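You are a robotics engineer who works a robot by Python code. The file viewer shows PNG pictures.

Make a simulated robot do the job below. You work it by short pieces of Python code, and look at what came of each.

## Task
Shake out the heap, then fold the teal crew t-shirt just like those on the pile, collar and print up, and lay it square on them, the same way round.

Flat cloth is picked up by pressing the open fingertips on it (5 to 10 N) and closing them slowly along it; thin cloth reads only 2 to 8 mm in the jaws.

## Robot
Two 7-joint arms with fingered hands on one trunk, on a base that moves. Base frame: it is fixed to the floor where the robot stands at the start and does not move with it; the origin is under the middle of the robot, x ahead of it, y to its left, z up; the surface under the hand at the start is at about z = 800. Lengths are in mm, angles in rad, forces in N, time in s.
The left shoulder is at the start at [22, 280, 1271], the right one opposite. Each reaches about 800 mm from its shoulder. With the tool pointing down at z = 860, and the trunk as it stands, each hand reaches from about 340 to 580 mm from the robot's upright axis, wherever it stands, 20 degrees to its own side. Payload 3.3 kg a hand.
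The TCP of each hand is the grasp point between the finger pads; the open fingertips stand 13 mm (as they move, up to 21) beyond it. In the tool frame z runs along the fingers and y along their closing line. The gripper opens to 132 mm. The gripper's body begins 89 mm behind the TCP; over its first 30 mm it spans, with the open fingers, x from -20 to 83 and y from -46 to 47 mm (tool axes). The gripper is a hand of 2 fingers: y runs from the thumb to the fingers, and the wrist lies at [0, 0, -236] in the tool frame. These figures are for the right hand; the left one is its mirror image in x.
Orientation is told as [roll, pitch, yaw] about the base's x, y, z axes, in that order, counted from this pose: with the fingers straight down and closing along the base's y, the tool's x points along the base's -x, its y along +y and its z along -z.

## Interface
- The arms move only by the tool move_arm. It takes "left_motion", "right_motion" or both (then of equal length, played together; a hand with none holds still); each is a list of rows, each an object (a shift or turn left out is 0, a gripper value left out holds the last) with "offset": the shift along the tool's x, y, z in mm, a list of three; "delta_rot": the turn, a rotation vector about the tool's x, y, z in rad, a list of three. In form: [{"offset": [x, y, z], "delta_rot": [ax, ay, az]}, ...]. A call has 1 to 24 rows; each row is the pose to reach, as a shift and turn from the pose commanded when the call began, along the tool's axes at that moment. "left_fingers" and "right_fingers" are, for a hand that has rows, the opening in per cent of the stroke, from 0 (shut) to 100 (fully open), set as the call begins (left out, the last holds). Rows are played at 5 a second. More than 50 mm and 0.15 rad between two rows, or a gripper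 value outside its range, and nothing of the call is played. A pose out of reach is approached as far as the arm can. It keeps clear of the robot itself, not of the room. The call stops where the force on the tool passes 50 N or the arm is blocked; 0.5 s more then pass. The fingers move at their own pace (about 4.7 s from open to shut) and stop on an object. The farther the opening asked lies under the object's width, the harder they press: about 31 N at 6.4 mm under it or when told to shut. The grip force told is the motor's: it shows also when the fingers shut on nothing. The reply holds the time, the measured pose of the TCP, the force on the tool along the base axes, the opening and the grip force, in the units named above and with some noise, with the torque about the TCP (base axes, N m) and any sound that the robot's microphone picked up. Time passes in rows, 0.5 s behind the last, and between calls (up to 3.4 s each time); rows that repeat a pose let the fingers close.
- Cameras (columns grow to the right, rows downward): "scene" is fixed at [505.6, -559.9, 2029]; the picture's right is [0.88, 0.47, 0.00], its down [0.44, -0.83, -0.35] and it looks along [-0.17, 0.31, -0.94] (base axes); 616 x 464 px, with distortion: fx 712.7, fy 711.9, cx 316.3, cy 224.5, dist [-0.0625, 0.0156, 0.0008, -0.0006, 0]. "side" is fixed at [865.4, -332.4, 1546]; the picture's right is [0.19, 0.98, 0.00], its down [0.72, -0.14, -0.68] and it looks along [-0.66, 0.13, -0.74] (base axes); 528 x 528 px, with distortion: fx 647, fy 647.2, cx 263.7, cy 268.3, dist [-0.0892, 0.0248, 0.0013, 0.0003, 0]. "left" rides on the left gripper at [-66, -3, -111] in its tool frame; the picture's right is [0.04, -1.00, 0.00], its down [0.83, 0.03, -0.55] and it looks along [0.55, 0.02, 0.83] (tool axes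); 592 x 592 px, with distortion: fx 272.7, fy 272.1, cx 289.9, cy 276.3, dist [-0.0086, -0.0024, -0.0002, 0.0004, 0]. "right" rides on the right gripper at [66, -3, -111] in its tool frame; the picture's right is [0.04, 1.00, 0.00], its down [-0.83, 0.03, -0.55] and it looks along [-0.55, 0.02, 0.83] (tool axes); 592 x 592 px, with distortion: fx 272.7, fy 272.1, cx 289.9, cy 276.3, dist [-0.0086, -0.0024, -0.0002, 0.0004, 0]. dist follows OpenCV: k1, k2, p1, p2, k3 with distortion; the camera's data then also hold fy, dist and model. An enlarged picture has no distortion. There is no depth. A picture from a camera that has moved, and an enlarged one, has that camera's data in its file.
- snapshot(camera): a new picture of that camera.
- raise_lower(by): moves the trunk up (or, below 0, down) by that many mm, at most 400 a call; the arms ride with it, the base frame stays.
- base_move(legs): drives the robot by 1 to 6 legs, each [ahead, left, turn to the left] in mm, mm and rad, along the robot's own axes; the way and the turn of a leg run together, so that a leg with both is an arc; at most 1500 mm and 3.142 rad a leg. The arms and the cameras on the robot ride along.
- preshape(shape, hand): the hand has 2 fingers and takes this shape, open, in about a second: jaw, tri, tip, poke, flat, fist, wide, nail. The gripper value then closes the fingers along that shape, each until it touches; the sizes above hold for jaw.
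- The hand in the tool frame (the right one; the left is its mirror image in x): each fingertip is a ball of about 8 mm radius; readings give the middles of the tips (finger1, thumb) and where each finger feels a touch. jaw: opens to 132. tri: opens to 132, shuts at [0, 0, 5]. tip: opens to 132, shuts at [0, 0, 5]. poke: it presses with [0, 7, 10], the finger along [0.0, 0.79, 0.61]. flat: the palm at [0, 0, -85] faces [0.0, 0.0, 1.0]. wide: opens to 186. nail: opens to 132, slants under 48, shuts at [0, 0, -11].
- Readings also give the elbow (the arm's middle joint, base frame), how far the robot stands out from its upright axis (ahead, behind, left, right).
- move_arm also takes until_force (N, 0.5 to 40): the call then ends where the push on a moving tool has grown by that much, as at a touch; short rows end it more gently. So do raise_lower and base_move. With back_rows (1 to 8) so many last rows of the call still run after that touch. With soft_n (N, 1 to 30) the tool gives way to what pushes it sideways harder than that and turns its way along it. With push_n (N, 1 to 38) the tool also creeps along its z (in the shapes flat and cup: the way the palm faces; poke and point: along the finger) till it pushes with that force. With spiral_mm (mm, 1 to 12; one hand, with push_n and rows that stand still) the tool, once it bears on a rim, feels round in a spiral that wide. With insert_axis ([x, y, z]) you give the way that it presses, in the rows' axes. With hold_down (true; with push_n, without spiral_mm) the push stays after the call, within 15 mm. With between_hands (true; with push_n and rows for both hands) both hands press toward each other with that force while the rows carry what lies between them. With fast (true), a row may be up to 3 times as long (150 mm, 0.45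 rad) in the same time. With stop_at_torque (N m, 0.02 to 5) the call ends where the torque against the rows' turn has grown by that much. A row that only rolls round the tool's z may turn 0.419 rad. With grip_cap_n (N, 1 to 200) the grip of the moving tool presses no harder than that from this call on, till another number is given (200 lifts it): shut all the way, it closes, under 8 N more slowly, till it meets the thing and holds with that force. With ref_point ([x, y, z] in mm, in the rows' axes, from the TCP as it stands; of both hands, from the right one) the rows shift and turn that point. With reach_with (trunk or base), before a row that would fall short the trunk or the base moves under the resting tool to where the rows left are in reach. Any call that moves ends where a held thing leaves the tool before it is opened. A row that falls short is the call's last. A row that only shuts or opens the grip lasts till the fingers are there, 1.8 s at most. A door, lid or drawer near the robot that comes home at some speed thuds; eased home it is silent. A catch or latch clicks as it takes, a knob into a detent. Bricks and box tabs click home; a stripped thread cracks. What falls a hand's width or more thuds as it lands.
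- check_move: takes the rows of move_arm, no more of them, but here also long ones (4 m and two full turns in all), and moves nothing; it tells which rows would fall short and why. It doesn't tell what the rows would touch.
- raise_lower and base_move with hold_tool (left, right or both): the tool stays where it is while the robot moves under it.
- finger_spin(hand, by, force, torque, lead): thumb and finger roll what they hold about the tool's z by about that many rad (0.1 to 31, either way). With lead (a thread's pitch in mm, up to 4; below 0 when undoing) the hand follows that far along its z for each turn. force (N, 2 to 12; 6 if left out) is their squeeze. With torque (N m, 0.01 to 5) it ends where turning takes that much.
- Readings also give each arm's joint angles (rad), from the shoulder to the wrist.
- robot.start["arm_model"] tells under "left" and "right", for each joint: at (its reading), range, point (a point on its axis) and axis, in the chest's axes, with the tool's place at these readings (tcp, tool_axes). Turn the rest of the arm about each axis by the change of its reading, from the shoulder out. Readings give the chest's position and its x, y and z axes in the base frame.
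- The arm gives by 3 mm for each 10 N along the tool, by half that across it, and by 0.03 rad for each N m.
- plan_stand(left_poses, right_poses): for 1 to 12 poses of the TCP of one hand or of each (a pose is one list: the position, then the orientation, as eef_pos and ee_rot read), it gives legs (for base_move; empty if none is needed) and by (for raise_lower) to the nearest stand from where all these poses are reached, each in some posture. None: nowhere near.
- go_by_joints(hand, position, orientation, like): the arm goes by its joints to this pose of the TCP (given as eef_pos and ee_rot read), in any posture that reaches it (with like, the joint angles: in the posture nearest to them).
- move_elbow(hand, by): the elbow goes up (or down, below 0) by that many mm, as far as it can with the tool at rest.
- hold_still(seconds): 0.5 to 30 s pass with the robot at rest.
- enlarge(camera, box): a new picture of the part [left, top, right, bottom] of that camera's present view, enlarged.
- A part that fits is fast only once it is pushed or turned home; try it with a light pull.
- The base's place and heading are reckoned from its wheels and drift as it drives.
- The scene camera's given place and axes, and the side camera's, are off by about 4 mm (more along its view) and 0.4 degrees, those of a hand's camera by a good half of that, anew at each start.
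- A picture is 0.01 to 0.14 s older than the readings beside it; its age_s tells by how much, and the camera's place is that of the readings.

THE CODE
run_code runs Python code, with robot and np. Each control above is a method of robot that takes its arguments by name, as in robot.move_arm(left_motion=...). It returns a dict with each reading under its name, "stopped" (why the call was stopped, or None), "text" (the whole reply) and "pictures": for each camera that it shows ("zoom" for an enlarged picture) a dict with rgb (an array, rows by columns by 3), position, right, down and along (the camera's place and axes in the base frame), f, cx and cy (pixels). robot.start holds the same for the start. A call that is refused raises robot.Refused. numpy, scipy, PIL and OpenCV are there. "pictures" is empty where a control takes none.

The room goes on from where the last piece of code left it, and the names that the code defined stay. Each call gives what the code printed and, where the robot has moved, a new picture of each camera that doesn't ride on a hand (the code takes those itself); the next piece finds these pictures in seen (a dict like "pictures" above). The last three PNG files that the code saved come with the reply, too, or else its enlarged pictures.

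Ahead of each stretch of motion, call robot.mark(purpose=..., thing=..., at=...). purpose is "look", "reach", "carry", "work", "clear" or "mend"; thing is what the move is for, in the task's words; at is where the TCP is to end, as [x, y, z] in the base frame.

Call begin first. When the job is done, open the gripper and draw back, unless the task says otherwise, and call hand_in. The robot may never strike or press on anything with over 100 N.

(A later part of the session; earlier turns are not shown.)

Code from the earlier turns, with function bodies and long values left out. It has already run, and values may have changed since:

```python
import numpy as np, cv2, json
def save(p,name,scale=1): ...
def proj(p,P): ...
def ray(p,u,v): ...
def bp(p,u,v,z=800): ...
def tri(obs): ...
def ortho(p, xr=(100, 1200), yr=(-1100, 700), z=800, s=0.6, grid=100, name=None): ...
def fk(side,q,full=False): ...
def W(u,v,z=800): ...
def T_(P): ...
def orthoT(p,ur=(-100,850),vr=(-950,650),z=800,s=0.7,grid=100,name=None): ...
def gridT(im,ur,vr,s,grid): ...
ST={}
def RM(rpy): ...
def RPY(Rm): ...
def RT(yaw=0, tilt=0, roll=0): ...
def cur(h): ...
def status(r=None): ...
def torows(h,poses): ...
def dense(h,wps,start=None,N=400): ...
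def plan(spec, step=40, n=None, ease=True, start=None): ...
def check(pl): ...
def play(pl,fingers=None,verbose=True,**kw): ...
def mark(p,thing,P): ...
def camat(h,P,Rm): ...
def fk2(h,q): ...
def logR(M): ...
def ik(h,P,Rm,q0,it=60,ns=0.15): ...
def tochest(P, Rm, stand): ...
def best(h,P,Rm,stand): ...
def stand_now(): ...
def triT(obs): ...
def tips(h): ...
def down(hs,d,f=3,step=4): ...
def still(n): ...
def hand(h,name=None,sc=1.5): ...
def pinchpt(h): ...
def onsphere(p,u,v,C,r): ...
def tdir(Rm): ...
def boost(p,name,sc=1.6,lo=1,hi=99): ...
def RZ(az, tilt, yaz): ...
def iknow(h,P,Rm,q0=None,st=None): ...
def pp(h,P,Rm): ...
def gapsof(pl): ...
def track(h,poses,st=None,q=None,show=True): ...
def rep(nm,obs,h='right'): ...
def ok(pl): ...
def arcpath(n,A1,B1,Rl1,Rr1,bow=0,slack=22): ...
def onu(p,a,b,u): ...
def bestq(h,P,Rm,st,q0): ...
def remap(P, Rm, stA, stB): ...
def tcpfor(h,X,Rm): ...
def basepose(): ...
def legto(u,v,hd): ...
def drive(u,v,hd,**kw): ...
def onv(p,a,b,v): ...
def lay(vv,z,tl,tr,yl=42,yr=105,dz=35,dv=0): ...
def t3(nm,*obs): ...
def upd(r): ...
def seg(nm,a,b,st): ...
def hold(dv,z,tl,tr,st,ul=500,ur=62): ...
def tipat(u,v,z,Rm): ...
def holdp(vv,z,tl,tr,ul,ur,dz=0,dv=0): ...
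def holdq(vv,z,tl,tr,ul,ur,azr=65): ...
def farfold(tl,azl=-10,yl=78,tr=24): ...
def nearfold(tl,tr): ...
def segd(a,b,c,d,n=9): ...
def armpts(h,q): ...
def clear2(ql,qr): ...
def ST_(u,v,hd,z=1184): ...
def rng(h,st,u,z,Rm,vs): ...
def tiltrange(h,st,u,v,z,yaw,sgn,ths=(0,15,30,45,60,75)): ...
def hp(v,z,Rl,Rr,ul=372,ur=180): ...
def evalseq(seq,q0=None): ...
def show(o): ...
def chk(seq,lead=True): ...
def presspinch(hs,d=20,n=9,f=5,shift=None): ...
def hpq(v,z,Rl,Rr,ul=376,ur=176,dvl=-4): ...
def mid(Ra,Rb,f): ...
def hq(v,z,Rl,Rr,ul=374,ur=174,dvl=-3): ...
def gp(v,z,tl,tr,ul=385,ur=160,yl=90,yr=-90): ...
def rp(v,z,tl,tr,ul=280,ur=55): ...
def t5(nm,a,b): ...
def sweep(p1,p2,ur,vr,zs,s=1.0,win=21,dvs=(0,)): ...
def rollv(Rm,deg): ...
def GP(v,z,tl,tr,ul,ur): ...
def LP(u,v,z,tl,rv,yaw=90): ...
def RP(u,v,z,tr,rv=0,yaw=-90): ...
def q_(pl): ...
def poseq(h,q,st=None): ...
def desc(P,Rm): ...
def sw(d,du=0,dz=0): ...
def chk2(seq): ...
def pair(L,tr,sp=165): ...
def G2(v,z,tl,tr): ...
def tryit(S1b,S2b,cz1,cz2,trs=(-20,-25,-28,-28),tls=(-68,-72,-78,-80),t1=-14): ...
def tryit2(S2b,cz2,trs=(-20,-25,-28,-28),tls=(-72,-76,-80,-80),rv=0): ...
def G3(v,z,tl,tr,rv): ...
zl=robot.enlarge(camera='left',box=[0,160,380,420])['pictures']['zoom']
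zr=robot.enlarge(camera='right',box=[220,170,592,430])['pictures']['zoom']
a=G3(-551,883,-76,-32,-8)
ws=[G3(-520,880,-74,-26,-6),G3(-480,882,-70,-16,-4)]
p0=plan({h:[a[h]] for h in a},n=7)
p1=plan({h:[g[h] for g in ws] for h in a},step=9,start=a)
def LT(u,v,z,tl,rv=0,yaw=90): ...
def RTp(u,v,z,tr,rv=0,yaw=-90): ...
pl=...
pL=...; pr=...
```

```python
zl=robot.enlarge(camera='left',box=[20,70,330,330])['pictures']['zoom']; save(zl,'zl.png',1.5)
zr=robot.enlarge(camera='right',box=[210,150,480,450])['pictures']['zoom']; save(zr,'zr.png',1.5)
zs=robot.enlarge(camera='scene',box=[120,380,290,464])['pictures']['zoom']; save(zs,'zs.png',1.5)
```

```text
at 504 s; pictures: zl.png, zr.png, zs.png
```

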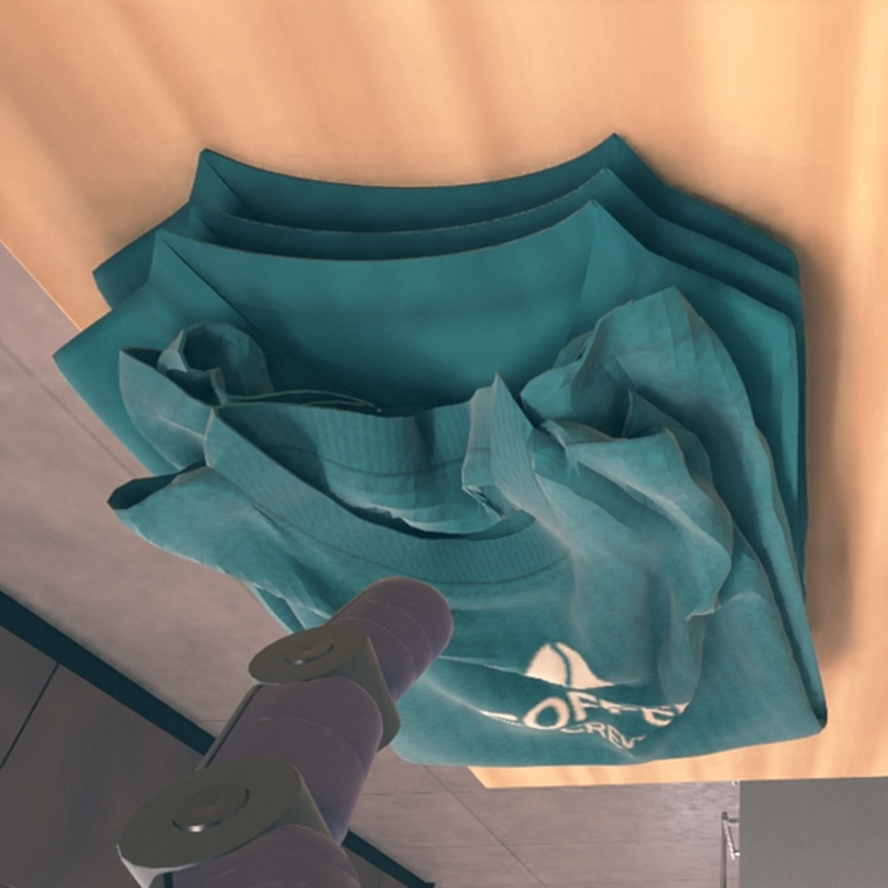

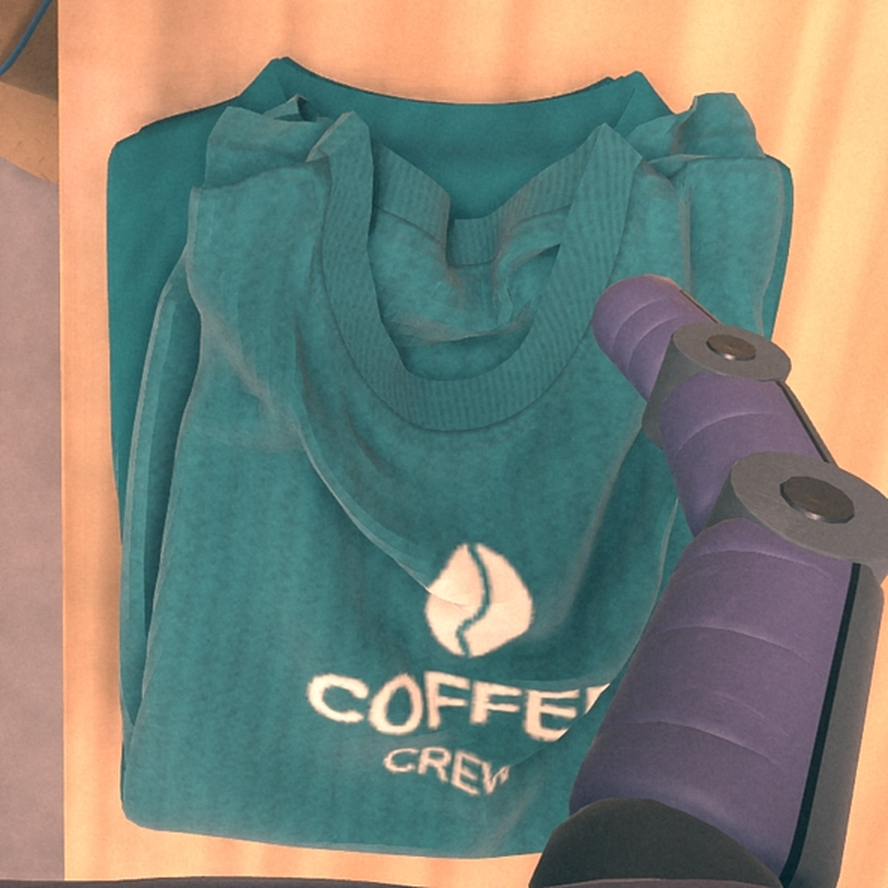

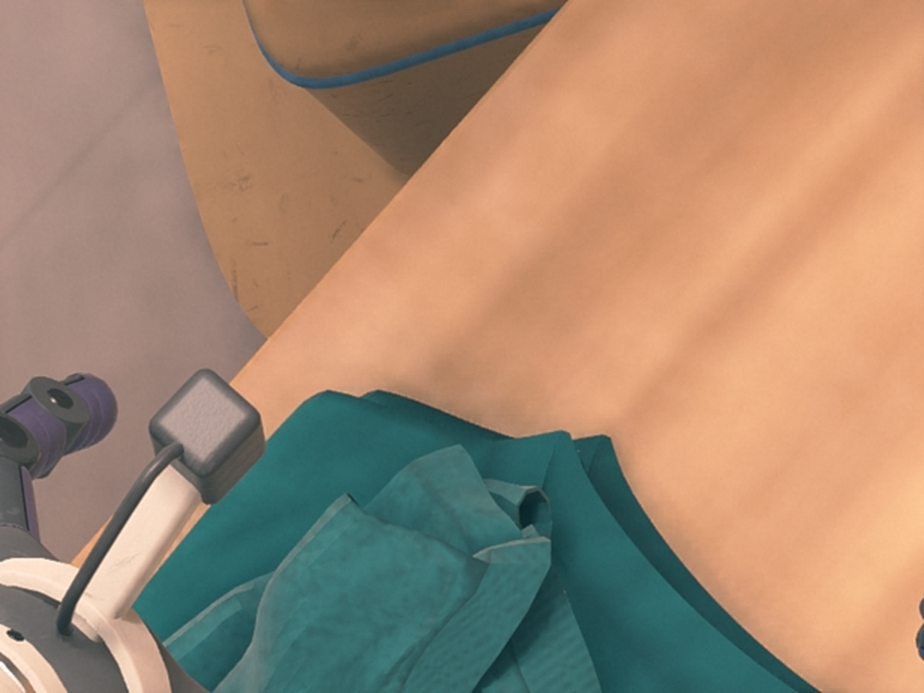

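```python
def tz(nm,a,b,A=None,B=None):
    A=A or zl; B=B or zr; k=888/A['rgb'].shape[1]; k2=888/B['rgb'].shape[1]
    X,res=tri([(A,a[0]/k,a[1]/k),(B,b[0]/k2,b[1]/k2)]); print(nm,T_(X).round(0),np.round(res,1)); return T_(X)
print(zl['rgb'].shape)
tz('pile neckN top',(160,230),(284,57)); tz('pile neckF top',(592,200),(638,72)); tz('pile shN top',(54,355),(113,147)); tz('pile shF',(792,320),(791,168))
tz('near neck',(216,408),(352,111)); tz('far neck',(498,373),(604,123))
tz('near shoulder (top layer)',(109,502),(192,188)); tz('near under corner',(121,350),(228,107)); tz('near curl',(200,325),(298,96))
tz('far shoulder top',(668,430),(775,157)); tz('far under corner',(674,288),(735,94))
tz('bean top',(555,643),(470,544)); tz('collar front',(440,538),(450,380)); tz('back collar',(416,415),(455,220))
for nm,x,y in [('far fold corner',826,722),('far edge',790,560)]:
    print(nm,[T_(bp(zl,x/1.5,y/1.5,z)).round(0).tolist() for z in (840,850,860)])
for nm,x,y in [('near fold corner',125,815),('fold mid',480,857)]:
    print(nm,[T_(bp(zr,x/1.5,y/1.5,z)).round(0).tolist() for z in (840,850,860)])
```

```text
(592, 592, 3)
pile neckN top [  90. -468.  843.] [1.4 1.4]
pile neckF top [ 233. -467.  838.] [0.2 0.2]
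pile shN top [  26. -506.  852.] [0.8 0.8]
pile shF [ 296. -503.  850.] [2.4 2.4]
near neck [ 113. -492.  902.] [0.4 0.4]
far neck [ 201. -492.  890.] [0.4 0.4]
near shoulder (top layer) [  63. -519.  914.] [0.3 0.3]
near under corner [  71. -491.  872.] [0.5 0.5]
near curl [  97. -486.  866.] [0.9 0.9]
far shoulder top [ 255. -502.  907.] [2.3 2.3]
far under corner [ 258. -479.  868.] [1.7 1.7]
bean top [ 173. -652.  888.] [1.6 1.6]
collar front [ 152. -580.  888.] [7.1 7.1]
back collar [ 157. -526.  869.] [1.8 1.8]
far fold corner [[318.0, -843.0, 840.0], [317.0, -824.0, 850.0], [316.0, -804.0, 860.0]]
far edge [[295.0, -654.0, 840.0], [294.0, -641.0, 850.0], [294.0, -629.0, 860.0]]
near fold corner [[29.0, -827.0, 840.0], [30.0, -817.0, 850.0], [32.0, -808.0, 860.0]]
fold mid [[209.0, -845.0, 840.0], [205.0, -836.0, 850.0], [201.0, -826.0, 860.0]]
at 504 s; pictures: none, as the robot has not moved
```

```python
def epi(nm,a,A,B,curve):
    # point a in picture A against a polyline in picture B (888 px pictures)
    c=np.array(curve,float); pts=np.vstack([c[i]+(c[i+1]-c[i])*t for i in range(len(c)-1) for t in np.linspace(0,1,20)])
    o=[tri([(A,a[0]/1.5,a[1]/1.5),(B,x/1.5,y/1.5)]) for x,y in pts]; i=int(np.argmin([r[1][0] for r in o])); print(nm,a,T_(o[i][0]).round(0),round(o[i][1][0],1),pts[i].round(0))
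cl=[(109,502),(125,525),(160,550),(225,572),(262,590),(300,630)]
for a in [(188,225),(186,262),(200,315)]: epi('near side edge',a,zr,zl,cl)
cl=[(109,502),(130,480),(175,474),(205,465)]
for a in [(230,184),(270,172),(310,160)]: epi('near shoulder seam',a,zr,zl,cl)
cl=[(540,430),(570,445),(620,440),(668,430)]
for a in [(650,160),(690,156),(730,156)]: epi('far shoulder seam',a,zr,zl,cl)
cl=[(668,430),(695,470),(725,520),(730,560),(715,610)]
for a in [(783,190),(778,240),(765,300)]: epi('far side edge',a,zr,zl,cl)
for tl,rvl,tr,rvr in [(-25,10,5,-15),(-25,0,10,-15),(-35,10,0,-10),(-15,0,10,0)]:
    wl=[LT(256,-520,950,tl,rvl),LT(256,-520,893,tl,rvl),LT(288,-518,875,tl,rvl+8),LT(310,-510,930,tl,rvl)]
    wr=[RTp(66,-535,955,tr,rvr),RTp(66,-535,898,tr,rvr),RTp(42,-526,875,tr,rvr-8),RTp(30,-520,930,tr,rvr)]
    print(tl,rvl,tr,rvr,q_(plan({'left':wl,'right':wr},step=20)))
```

```text
near side edge (188, 225) [  62. -531.  916.] 0.1 [132. 530.]
near side edge (186, 262) [  62. -543.  914.] 0.1 [156. 547.]
near side edge (200, 315) [  66. -561.  908.] 0.0 [208. 566.]
near shoulder seam (230, 184) [  75. -518.  904.] 0.1 [154. 477.]
near shoulder seam (270, 172) [  88. -513.  908.] 0.0 [177. 474.]
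near shoulder seam (310, 160) [ 100. -509.  909.] 0.0 [203. 465.]
far shoulder seam (650, 160) [ 213. -504.  904.] 0.6 [540. 430.]
far shoulder seam (690, 156) [ 222. -502.  912.] 0.1 [561. 440.]
far shoulder seam (730, 156) [ 233. -502.  914.] 0.1 [594. 443.]
far side edge (783, 190) [ 258. -511.  905.] 0.2 [677. 443.]
far side edge (778, 240) [ 262. -528.  901.] 0.2 [695. 470.]
far side edge (765, 300) [ 265. -549.  895.] 0.2 [712. 499.]
-25 10 5 -15 16: left hand would fall short: row 11, 12, 13, 14, 15, 16 (row 11: joint 3 at its end (1 is at the shoulder); short by 6.0 mm and 0.017 rad; the last pose is in reach with t
-25 0 10 -15 16: left hand would fall short: row 12, 13 (row 12: joint 3 at its end (1 is at the shoulder); short by 4.0 mm and 0.017 rad; another posture of the arm reaches the last pose
-35 10 0 -10 16: left hand would fall short: row 13 (row 13: the arm is stretched; short by 9.0 mm and 0.0 rad; another posture of the arm reaches the last pose; with reach_with the robot
-15 0 10 0 16: left hand would fall short: row 6, 7, 8, 9, 10, 11, 12, 13, 14, 15, 16 (row 6: the arm would meet the robot's body; short by 8.0 mm and 0.017 rad; the last pose is in rea
at 504 s; pictures: scene, side
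```

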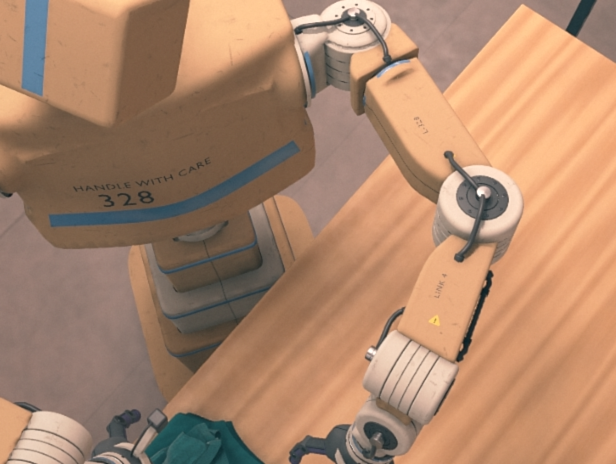

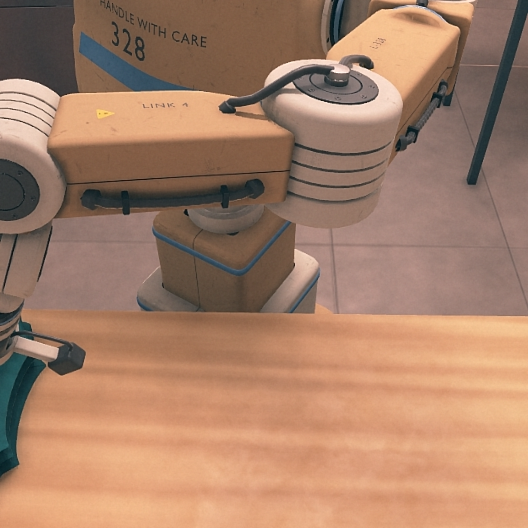

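```python
for x,y in [(690,305),(735,365),(760,440),(790,550)]:
    print('far lower edge',[T_(bp(zl,x/1.5,y/1.5,z)).round(0).tolist() for z in (860,870)])
for x,y in [(228,107),(205,160),(175,275),(150,340),(128,480)]:
    print('near lower edge',[T_(bp(zr,x/1.5,y/1.5,z)).round(0).tolist() for z in (860,870)])
def Lc(u,v,z,tl,rv,yaw=90,d=8): Rm=rollv(RT(yaw,tl),rv); return W(u,v,z)-Rm[:,2]*d,Rm
def Rc_(u,v,z,tr,rv,yaw=-90,d=8): Rm=rollv(RT(yaw,-tr),rv); return W(u,v,z)-Rm[:,2]*d,Rm
for tl in [-50,-65]:
    wl=[Lc(290,-470,970,tl+10,30),Lc(275,-520,915,tl,50),Lc(270,-528,891,tl,50),Lc(260,-528,878,tl,50),Lc(283,-522,875,tl,65),Lc(330,-500,885,tl,65),Lc(330,-470,960,tl,40)]
    print('L',tl,q_(plan({'left':wl},step=20)))
for tr in [0,20,40]:
    wr=[Rc_(55,-540,970,tr,-30),Rc_(57,-537,915,tr,-50),Rc_(62,-537,891,tr,-50),Rc_(70,-537,878,tr,-50),Rc_(42,-530,875,tr,-65),Rc_(-5,-530,885,tr,-65),Rc_(0,-530,960,tr,-40)]
    print('R',tr,q_(plan({'right':wr},step=20)))
```

```text
far lower edge [[263.0, -491.0, 860.0], [264.0, -485.0, 870.0]]
far lower edge [[276.0, -516.0, 860.0], [277.0, -508.0, 870.0]]
far lower edge [[284.0, -552.0, 860.0], [284.0, -543.0, 870.0]]
far lower edge [[295.0, -622.0, 860.0], [295.0, -610.0, 870.0]]
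near lower edge [[71.0, -490.0, 860.0], [71.0, -491.0, 870.0]]
near lower edge [[63.0, -510.0, 860.0], [63.0, -510.0, 870.0]]
near lower edge [[52.0, -554.0, 860.0], [53.0, -553.0, 870.0]]
near lower edge [[42.0, -581.0, 860.0], [44.0, -578.0, 870.0]]
near lower edge [[33.0, -641.0, 860.0], [35.0, -637.0, 870.0]]
L -50 34: left hand would fall short: row 11, 12, 13, 14, 15, 16, 17, 18, 19, 20, 21, 22, 23, 24 (row 11: the arm is stretched; short by 10.0 mm and 0.035 rad; the last pose is in 
L -65 37: left hand would fall short: row 14, 15, 16, 17, 18, 19, 20, 21, 22 (row 14: the arm is stretched; short by 5.0 mm and 0.0 rad; another posture of the arm reaches the last
R 0 34: right hand would fall short: row 22, 23, 24 (row 22: joint 4 at its end (1 is at the shoulder); short by 12.0 mm and 0.07 rad; the last pose is in reach with the trunk mo
R 20 32: every row is in reach
R 40 34: every row is in reach
at 504 s; pictures: scene, side
```

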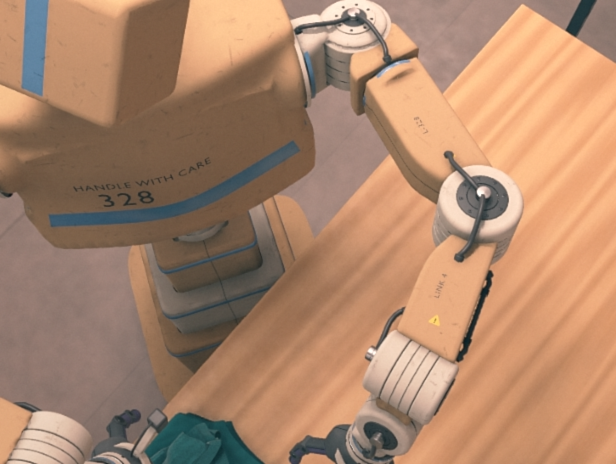

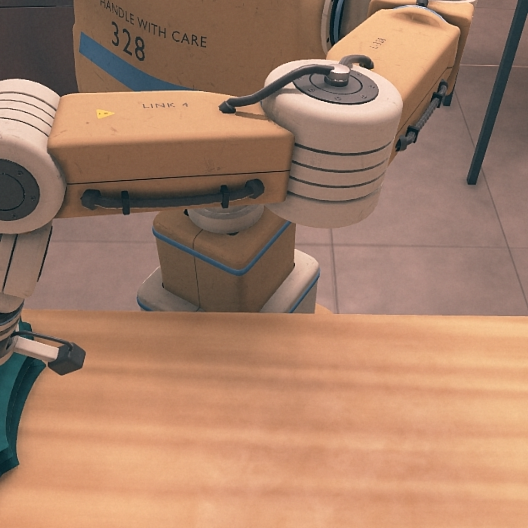

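```python
P,Rm=cur('left')
def toolpt(x,y,xs=-11):
    o=Rm.T@(np.array(pL['position'])-P); d=Rm.T@ray(pL,x/1.5,y/1.5); return (o+d*(xs-o[0])/d[0]).round(0)
print('gap63',[toolpt(*a).tolist() for a in [(245,400),(597,393),(165,480),(718,462)]],toolpt(315,383,0),toolpt(548,376,0))
print('gap13',[toolpt(*a).tolist() for a in [(317,392),(500,392),(230,462),(615,443)]])
print(ST['left_fingertips'])
def lowpts(h,P,Rm,g):
    f=(g-13)/50; sx=-1 if h=='left' else 1
    pts={'tipO':(0,-(g/2+9),9,8),'j2':(0,-(30+f*24),-12,11),'j1':(0,-(48+f*20),-42,13),'palm':(0,-33,-95,16),'cam':(66*sx,-3,-111,22)}
    return {k:(T_(P+Rm@np.array(v[:3]))-[0,0,v[3]]).round(0).tolist() for k,v in pts.items()}
for tl in [-65,-75]:
    print(tl,lowpts('left',*Lc(270,-528,891,tl,50),63)); print(tl,lowpts('left',*Lc(283,-522,875,tl,60),13))
for tr in [20,40]:
    print(tr,lowpts('right',*Rc_(62,-537,891,tr,-50),63)); print(tr,lowpts('right',*Rc_(42,-530,875,tr,-60),13))
for tl,yaw in [(-75,90),(-65,80),(-55,70)]:
    wl=[Lc(290,-470,970,tl+10,30,yaw),Lc(275,-520,915,tl,50,yaw),Lc(270,-528,891,tl,50,yaw),Lc(260,-528,878,tl,50,yaw),Lc(283,-522,875,tl,60,yaw),Lc(315,-490,885,tl,60,yaw),Lc(315,-440,960,tl,40,yaw)]
    print('L',tl,yaw,q_(plan({'left':wl},step=20)))
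```

```text
gap63 [[-11.0, 51.0, -17.0], [-11.0, -42.0, -20.0], [-11.0, 56.0, -48.0], [-11.0, -57.0, -48.0]] [ 0. 41. 11.] [  0. -38.  10.]
gap13 [[-11.0, 32.0, -14.0], [-11.0, -17.0, -17.0], [-11.0, 44.0, -43.0], [-11.0, -39.0, -41.0]]
[[0.5, 64.0, 5.4], [0.2, -63.7, 4.6]]
-65 {'tipO': [296.0, -529.0, 852.0], 'j2': [311.0, -510.0, 844.0], 'j1': [330.0, -483.0, 839.0], 'palm': [325.0, -435.0, 878.0], 'cam': [265.0, -392.0, 861.0]}
-65 {'tipO': [290.0, -523.0, 853.0], 'j2': [305.0, -504.0, 842.0], 'j1': [325.0, -477.0, 831.0], 'palm': [337.0, -429.0, 852.0], 'cam': [276.0, -386.0, 846.0]}
-75 {'tipO': [296.0, -529.0, 852.0], 'j2': [309.0, -509.0, 842.0], 'j1': [324.0, -480.0, 834.0], 'palm': [312.0, -429.0, 867.0], 'cam': [247.0, -396.0, 846.0]}
-75 {'tipO': [291.0, -523.0, 853.0], 'j2': [302.0, -503.0, 841.0], 'j1': [318.0, -474.0, 827.0], 'palm': [323.0, -423.0, 844.0], 'cam': [256.0, -390.0, 834.0]}
20 {'tipO': [37.0, -537.0, 851.0], 'j2': [13.0, -544.0, 851.0], 'j1': [-18.0, -554.0, 856.0], 'palm': [-33.0, -572.0, 912.0], 'cam': [-43.0, -516.0, 953.0]}
20 {'tipO': [35.0, -530.0, 853.0], 'j2': [11.0, -537.0, 847.0], 'j1': [-23.0, -547.0, 844.0], 'palm': [-58.0, -565.0, 879.0], 'cam': [-76.0, -509.0, 918.0]}
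40 {'tipO': [37.0, -536.0, 851.0], 'j2': [16.0, -550.0, 848.0], 'j1': [-11.0, -569.0, 851.0], 'palm': [-20.0, -603.0, 900.0], 'cam': [-42.0, -563.0, 953.0]}
40 {'tipO': [35.0, -529.0, 853.0], 'j2': [14.0, -543.0, 846.0], 'j1': [-15.0, -562.0, 840.0], 'palm': [-43.0, -596.0, 870.0], 'cam': [-75.0, -556.0, 917.0]}
L -75 90 36: left hand would fall short: row 18, 19, 20 (row 18: the arm is stretched; short by 11.0 mm and 0.052 rad; another posture of the arm reaches the last pose; with reach_wit
L -65 80 35: left hand would fall short: row 13, 14, 15, 16, 17, 18, 19, 20, 21, 22 (row 13: the arm is stretched; short by 8.0 mm and 0.035 rad; another posture of the arm reaches th
L -55 70 35: left hand would fall short: row 9, 10, 11, 12, 13, 14, 15, 16, 17, 18, 19, 20, 21, 22, 23, 24 (row 9: the arm is stretched; short by 4.0 mm and 0.035 rad; the last pose i
at 504 s; pictures: scene, side
```

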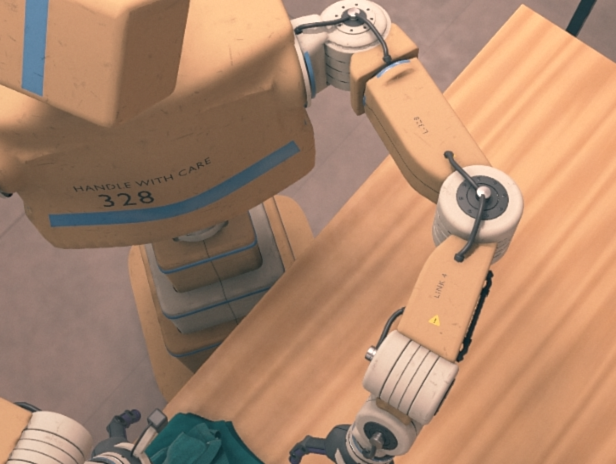

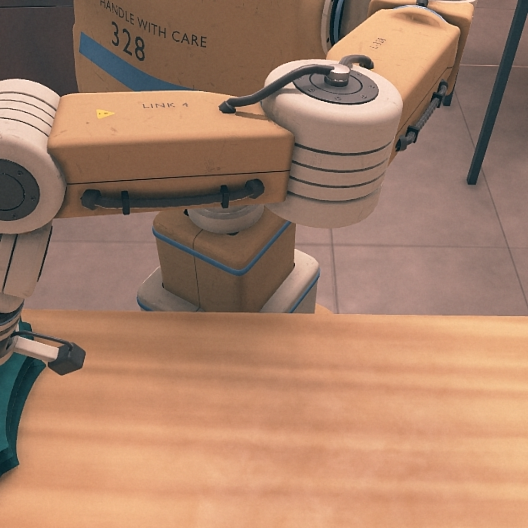

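```python
SN=stand_now()
def seqfix(tl=-52,rvl=38,tr=20,rvr=-42):
    L=[Lc(290,-500,980,tl+10,25),Lc(272,-524,920,tl,rvl),Lc(266,-528,885,tl,rvl),Lc(260,-528,876,tl,rvl),Lc(283,-522,875,tl,rvl+10),Lc(315,-500,885,tl,rvl+10),Lc(310,-470,970,tl,25)]
    R=[Rc_(60,-560,985,tr,-25),Rc_(58,-540,920,tr,rvr),Rc_(65,-537,887,tr,rvr),Rc_(71,-537,876,tr,rvr),Rc_(42,-530,875,tr,rvr-10),Rc_(0,-530,885,tr,rvr-10),Rc_(10,-540,970,tr,-30)]
    return L,R
for b in [(-205,-300,-32),(-205,-330,-32),(-210,-320,-36)]:
    for tr in [20,35]:
        L,R=seqfix(tr=tr); st=ST_(*b,SN[3])
        print(b,tr,' // '.join(l[:140] for l in chk2([(st,{'left':l,'right':r}) for l,r in zip(L,R)]).split('\n')))
```

```text
(-205, -300, -32) 20 left hand would fall short: row 6 (row 6: the arm is stretched; short by 38.0 mm and 0.0 rad; another posture of the arm reaches the last po
(-205, -300, -32) 35 left hand would fall short: row 6 (row 6: the arm is stretched; short by 38.0 mm and 0.0 rad; another posture of the arm reaches the last po
(-205, -330, -32) 20 every row is in reach
(-205, -330, -32) 35 every row is in reach
(-210, -320, -36) 20 every row is in reach
(-210, -320, -36) 35 every row is in reach
at 504 s; pictures: scene, side
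```

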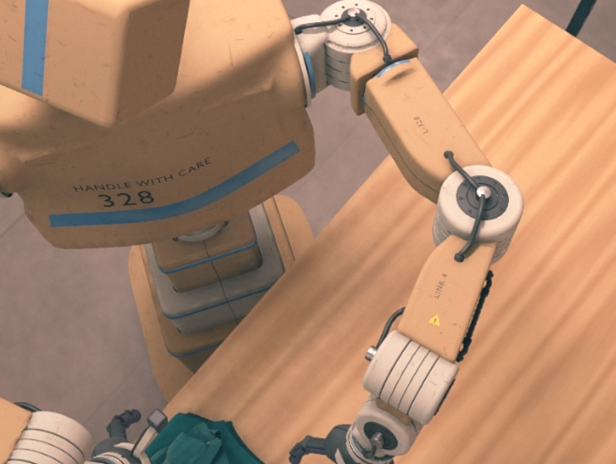

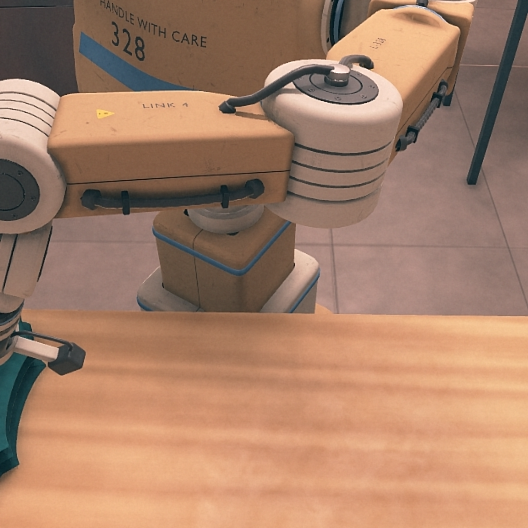

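```python
L,R=seqfix(tr=20)
mark('reach','shoulder edges of the teal t-shirt',L[1][0])
drive(-208,-335,-32)
pr1=hand('right'); pL1=hand('left')
pl=plan({'left':[Lc(285,-525,975,-42,25),Lc(275,-524,925,-52,38)],'right':[Rc_(65,-580,985,20,-25),Rc_(55,-540,927,20,-42)]},step=22)
if ok(pl):
    play(pl,fingers={'left':50,'right':50})
    pL=hand('left','l.png'); pr=hand('right','r.png'); print(tips('left'),tips('right'))
orthoT(pr1,ur=(-50,400),vr=(-900,-400),z=850,s=1.8,grid=50,name='o.png');
```

```text
base [-210.5 -332.6  -31.9] None
14 rows; every row is in reach
left fingertips at the last pose, as now bent (base frame): [[433.0, -621.0, 966.0], [532.0, -642.0, 887.0]]
right fingertips at the last pose, as now bent (base frame): [[307.0, -615.0, 972.0], [213.0, -596.0, 886.0]]
left uvz [ 278.6 -517.   928.9] rpyT [ 51.9  38.7 128.1] F [0.1, 1.2, 0.4] gap 65.6 gf 0.1 q [1.175, 0.518, -1.295, 1.007, -0.867, 0.595, -0.19]
right uvz [  50.6 -542.1  932.9] rpyT [ 43.8  14.5 -76.2] F [-0.3, 0.0, -0.4] gap 65.6 gf 0.1 q [1.396, 0.661, -1.826, 2.328, -0.538, -0.681, 2.073]
t 509.3 stopped None base [43.5, -348.5, -0.76] chest [53.5, -354.1, 1237.6]
[[ 243.8 -520.8  951.8]
 [ 309.9 -521.7  901.9]] [[  83.7 -540.5  956.8]
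 [  22.8 -539.7  901.2]]
at 509 s; pictures: scene, side, l.png, r.png, o.png
```

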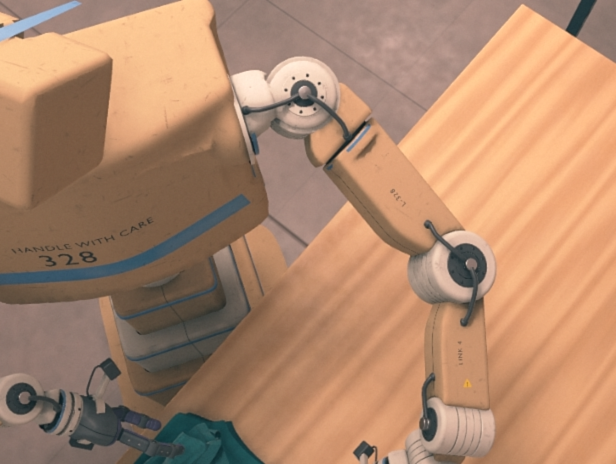

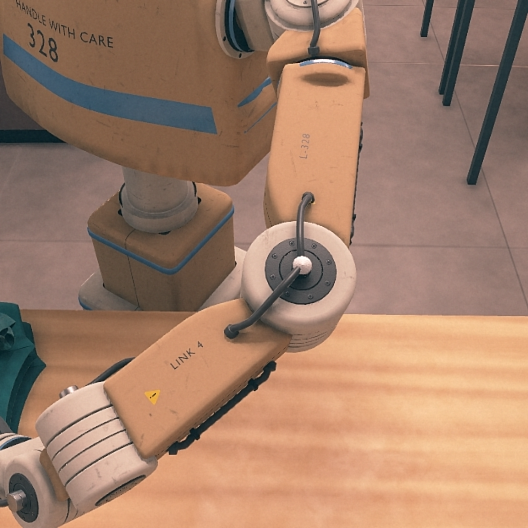

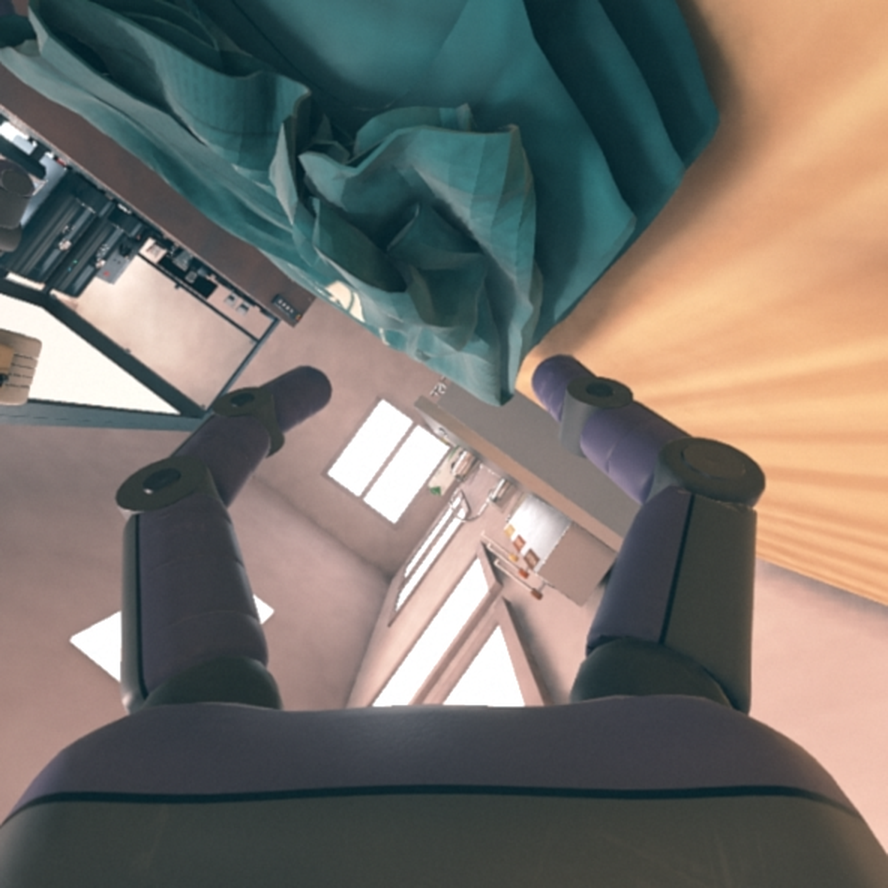

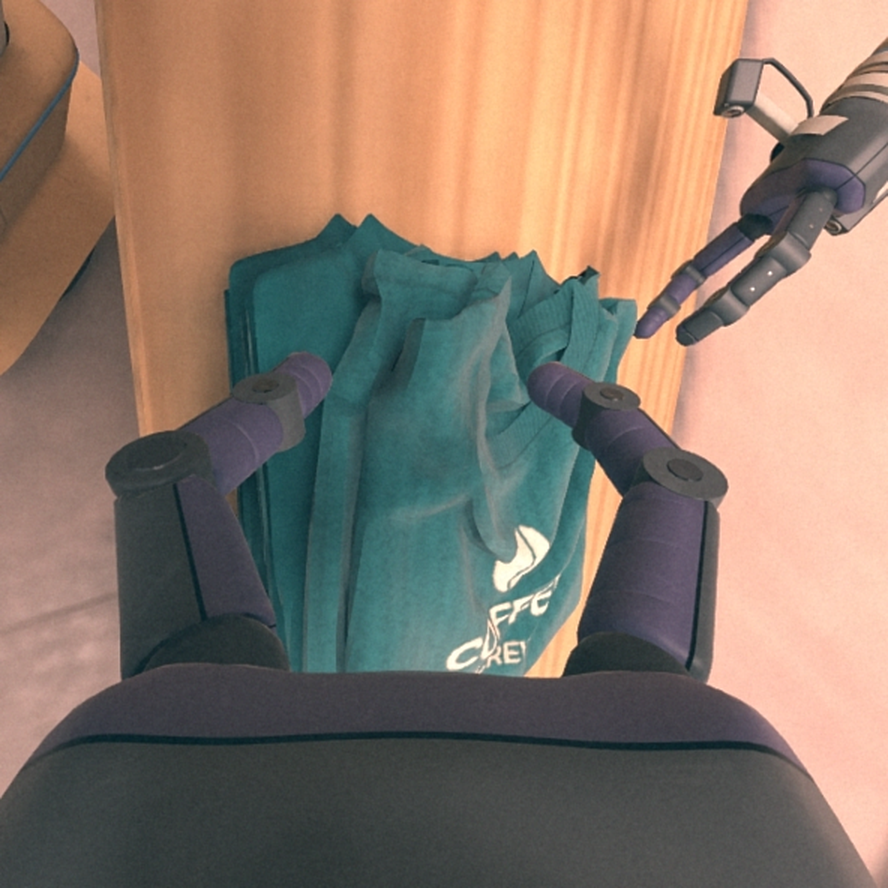

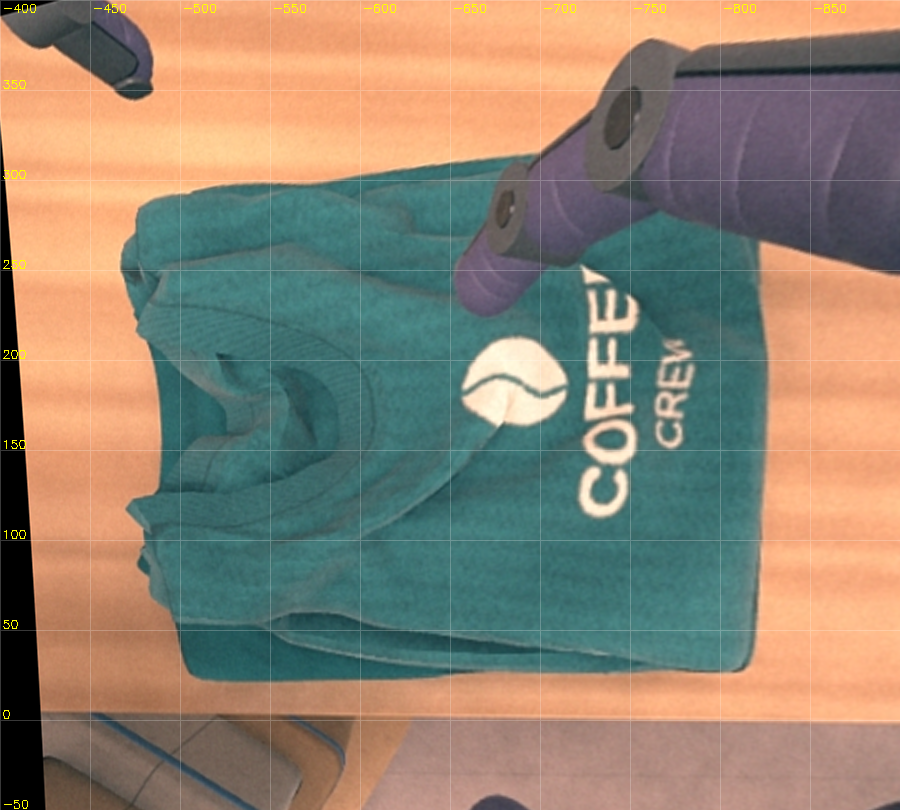

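```python
pl=plan({'left':[Lc(263.5,-531,885,-52,38)],'right':[Rc_(67,-541,888,20,-42)]},step=6)
if ok(pl):
    mark('reach','shoulder edges of the teal t-shirt',pl['left'][-1][0])
    play(pl,until_force=3)
    pL=hand('left','l.png'); pr=hand('right','r.png'); print(tips('left'),tips('right'))
```

```text
9 rows; every row is in reach
left fingertips at the last pose, as now bent (base frame): [[438.0, -630.0, 912.0], [501.0, -643.0, 861.0]]
right fingertips at the last pose, as now bent (base frame): [[301.0, -616.0, 917.0], [240.0, -603.0, 862.0]]
STOP stopped in row 9 (left hand): the force on the tool changed by as much as was asked; the commanded pose now lies on the row's line, as far along as the tool got
left uvz [ 269.3 -523.3  895.8] rpyT [ 51.9  38.6 128.7] F [0.2, 1.1, 0.8] gap 65.9 gf 0.2 q [1.117, 0.473, -1.314, 0.949, -0.813, 0.592, -0.225]
right uvz [  60.3 -543.6  900.1] rpyT [ 43.8  14.5 -76.2] F [-0.2, 0.3, 0.1] gap 65.6 gf 0.0 q [1.276, 0.656, -1.831, 2.218, -0.422, -0.665, 1.89]
t 511.7 stopped stopped in row 9 (left hand): the force on the tool changed by as much as was asked; the commanded pose now lies on the row's line, as far along as the tool got base [43.5, -348.5, -0.76] chest [53.5, -354.1, 1237.6]
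[[ 234.6 -527.4  918.8]
 [ 301.  -526.7  868.1]] [[  93.4 -542.1  924. ]
 [  33.  -542.3  868.9]]
at 512 s; pictures: scene, side, l.png, r.png
```

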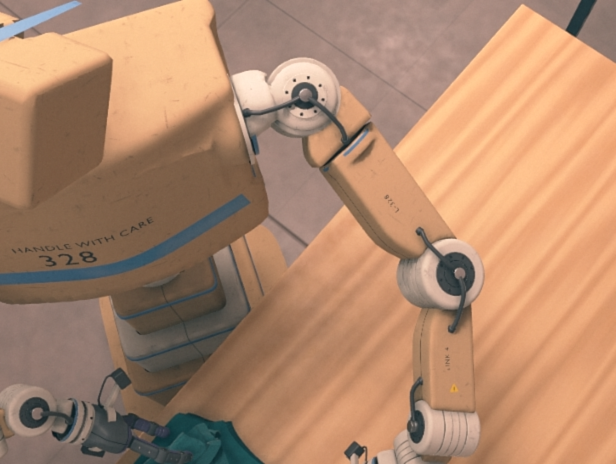

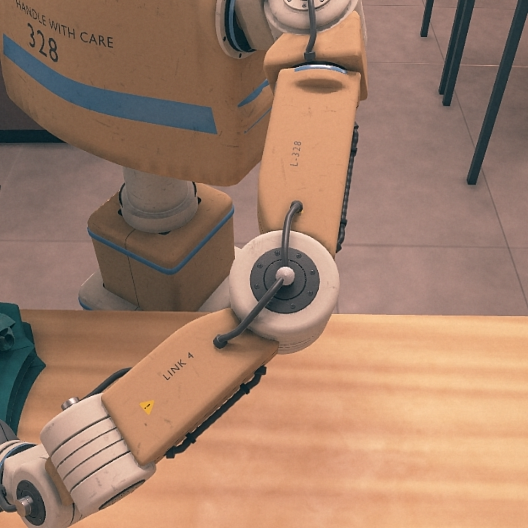

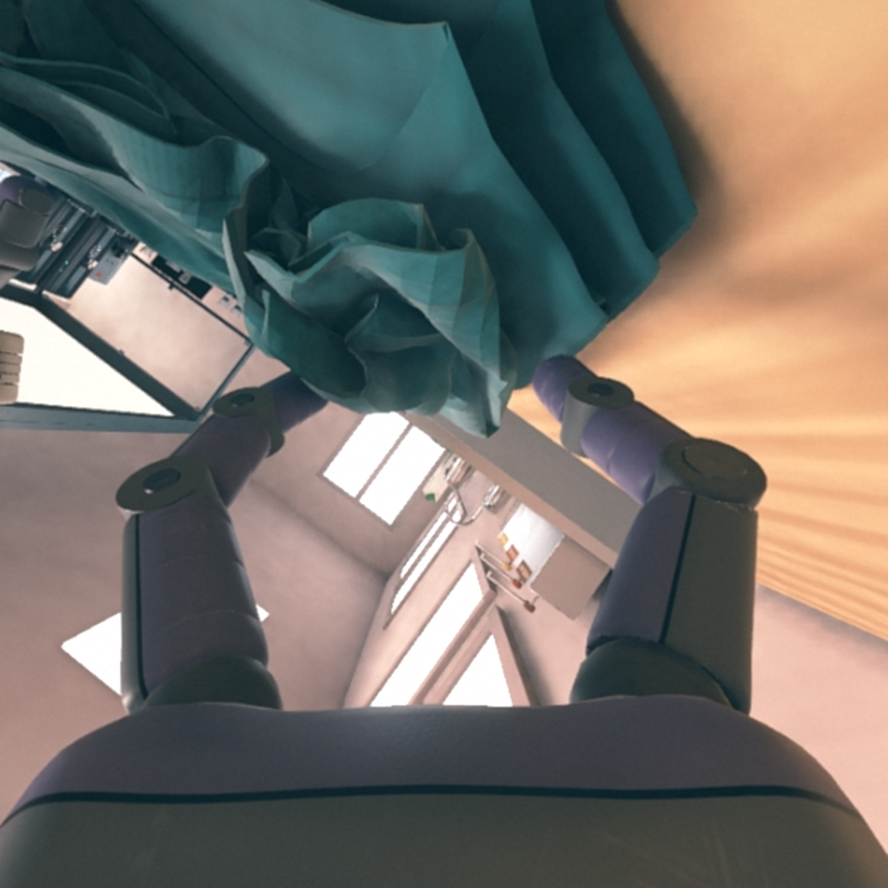

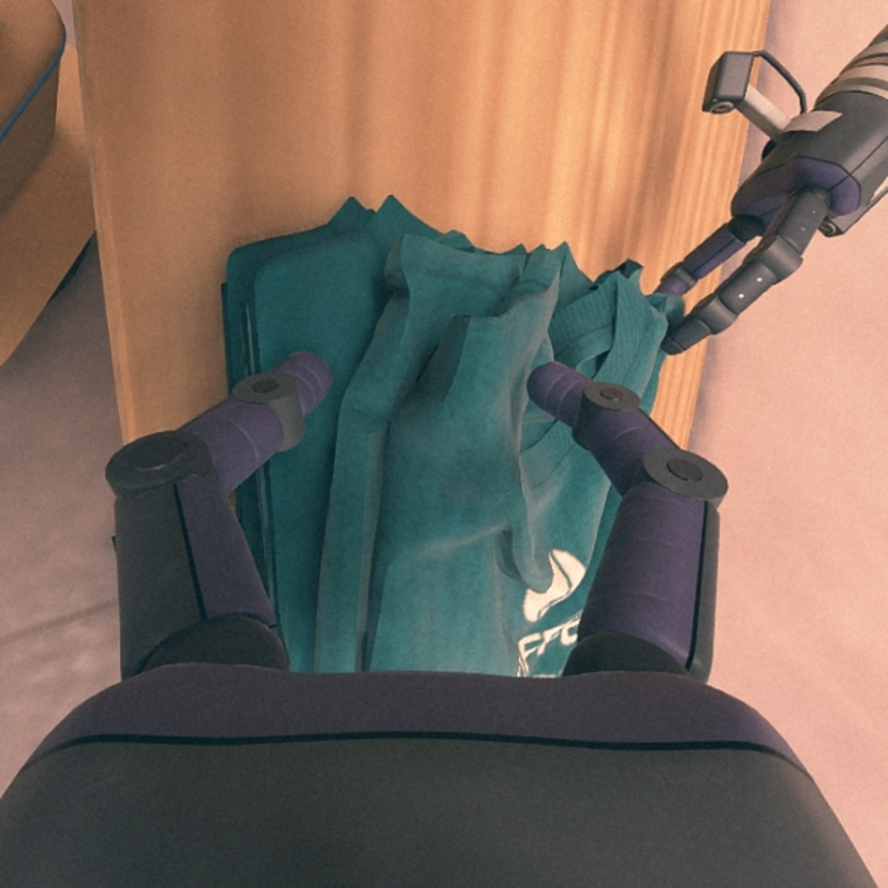

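```python
g={'left':Lc(254,-529,881,-52,38,d=4),'right':Rc_(77,-542,880,20,-42,d=4)}
pl=plan({h:[g[h]] for h in g},n=11,ease=False)
for h in pl: pl[h]+= [pl[h][-1]]*3
if ok(pl):
    mark('work','shoulder edges of the teal t-shirt',g['left'][0])
    play(pl,fingers={'left':0,'right':0})
    pL=hand('left','l.png'); pr=hand('right','r.png'); print(tips('left'),tips('right'))
```

```text
14 rows; every row is in reach
left fingertips at the last pose, as now bent (base frame): [[426.0, -629.0, 906.0], [490.0, -642.0, 855.0]]
right fingertips at the last pose, as now bent (base frame): [[313.0, -618.0, 906.0], [253.0, -605.0, 851.0]]
left uvz [ 254.9 -525.6  883.3] rpyT [ 51.3  38.  127.7] F [0.7, 1.0, 1.2] gap 0.0 gf 30.9 q [1.086, 0.468, -1.309, 0.984, -0.799, 0.552, -0.222]
right uvz [  73.8 -543.6  882.9] rpyT [ 43.6  15.  -76.2] F [-0.4, 0.4, 0.6] gap 0.0 gf 31.3 q [1.234, 0.625, -1.827, 2.126, -0.382, -0.62, 1.834]
t 514.9 stopped None base [43.5, -348.5, -0.76] chest [53.5, -354.1, 1237.6]
[[ 244.  -530.8  887.4]
 [ 258.3 -529.1  876.6]] [[  87.5 -540.9  886.3]
 [  73.2 -541.2  876.7]]
at 516 s; pictures: scene, side, l.png, r.png
```

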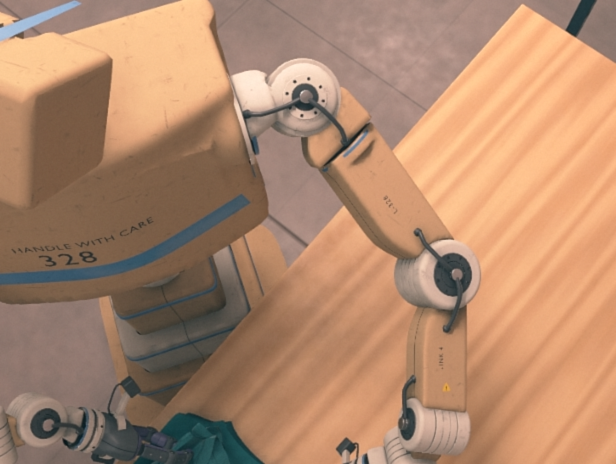

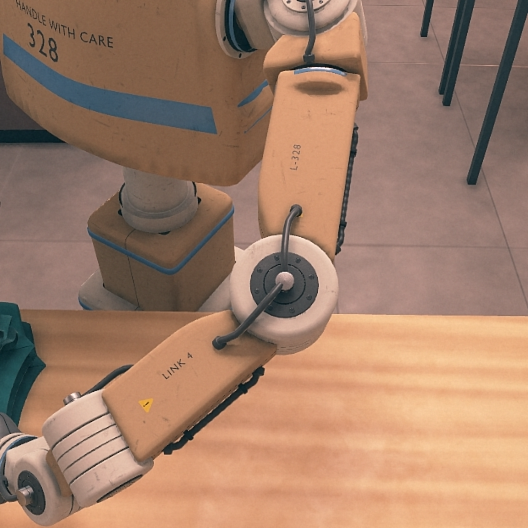

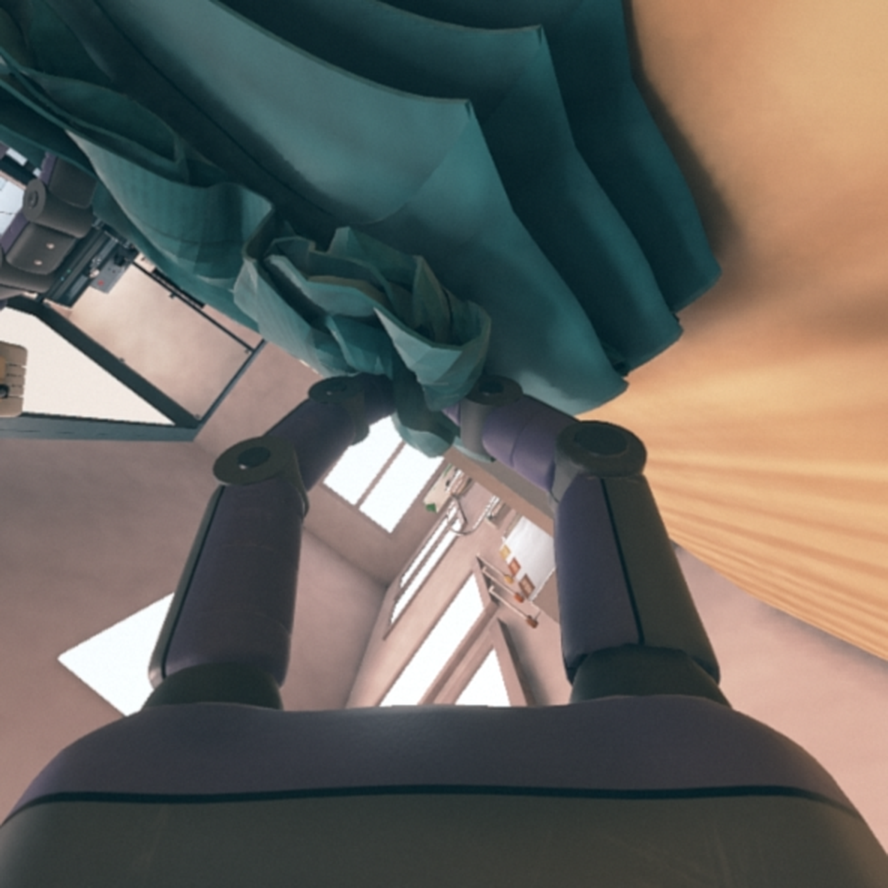

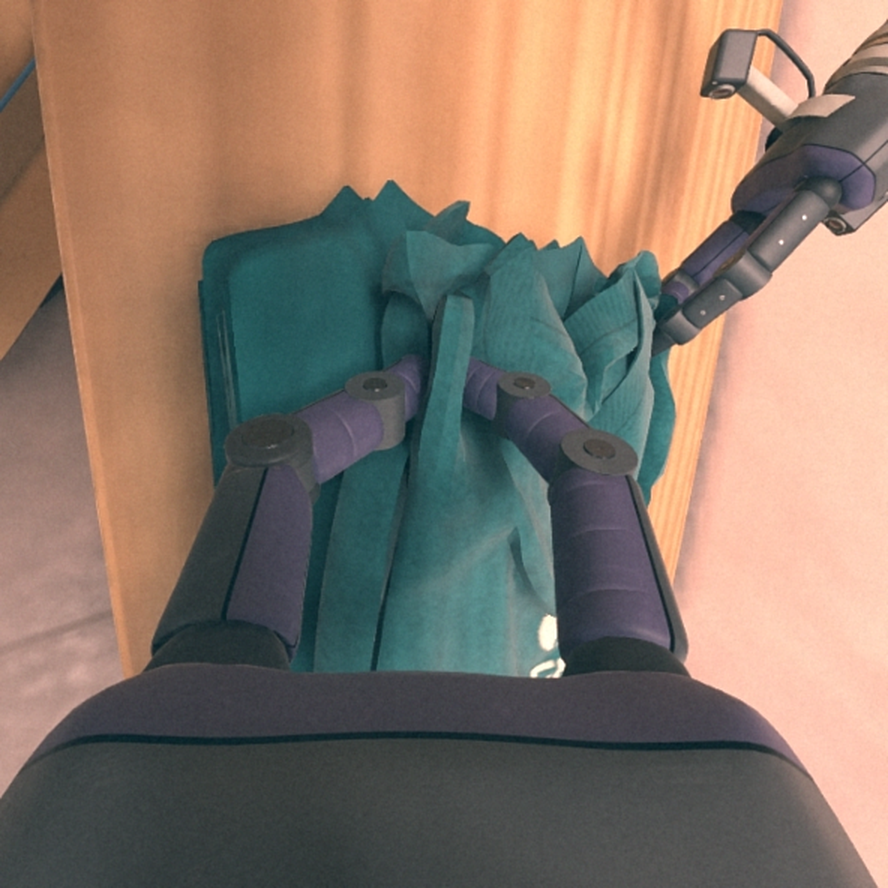

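```python
g={'left':Lc(282,-523,882,-52,42,d=4),'right':Rc_(47,-532,881,20,-48,d=4)}
pl=plan({h:[g[h]] for h in g},n=12)
if ok(pl):
    mark('work','shoulder edges of the teal t-shirt',g['left'][0])
    play(pl,until_force=4)
    pL=hand('left','l.png'); pr=hand('right','r.png'); print(tips('left'),tips('right'))
    zs=robot.enlarge(camera='scene',box=[120,380,290,464])['pictures']['zoom']; save(zs,'zs.png',1.5)
```

```text
12 rows; every row is in reach
left fingertips at the last pose, as now bent (base frame): [[478.0, -634.0, 888.0], [492.0, -636.0, 877.0]]
right fingertips at the last pose, as now bent (base frame): [[266.0, -597.0, 887.0], [253.0, -595.0, 876.0]]
left uvz [ 283.8 -520.1  883.7] rpyT [ 55.9  36.1 130.8] F [-1.0, 0.8, 0.4] gap 0.0 gf 31.5 q [1.18, 0.349, -1.489, 0.623, -0.792, 0.864, -0.248]
right uvz [  44.7 -533.2  883.1] rpyT [ 49.8  13.4 -75. ] F [0.6, -0.5, 0.1] gap 0.0 gf 31.2 q [1.047, 0.724, -1.854, 2.239, -0.065, -0.738, 1.456]
t 519.2 stopped None base [43.5, -348.5, -0.76] chest [53.2, -354.4, 1237.6]
[[ 273.3 -525.2  888.6]
 [ 286.8 -523.6  876.8]] [[  57.9 -530.5  888. ]
 [  44.7 -530.8  876.9]]
at 521 s; pictures: scene, side, l.png, r.png, zs.png
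```

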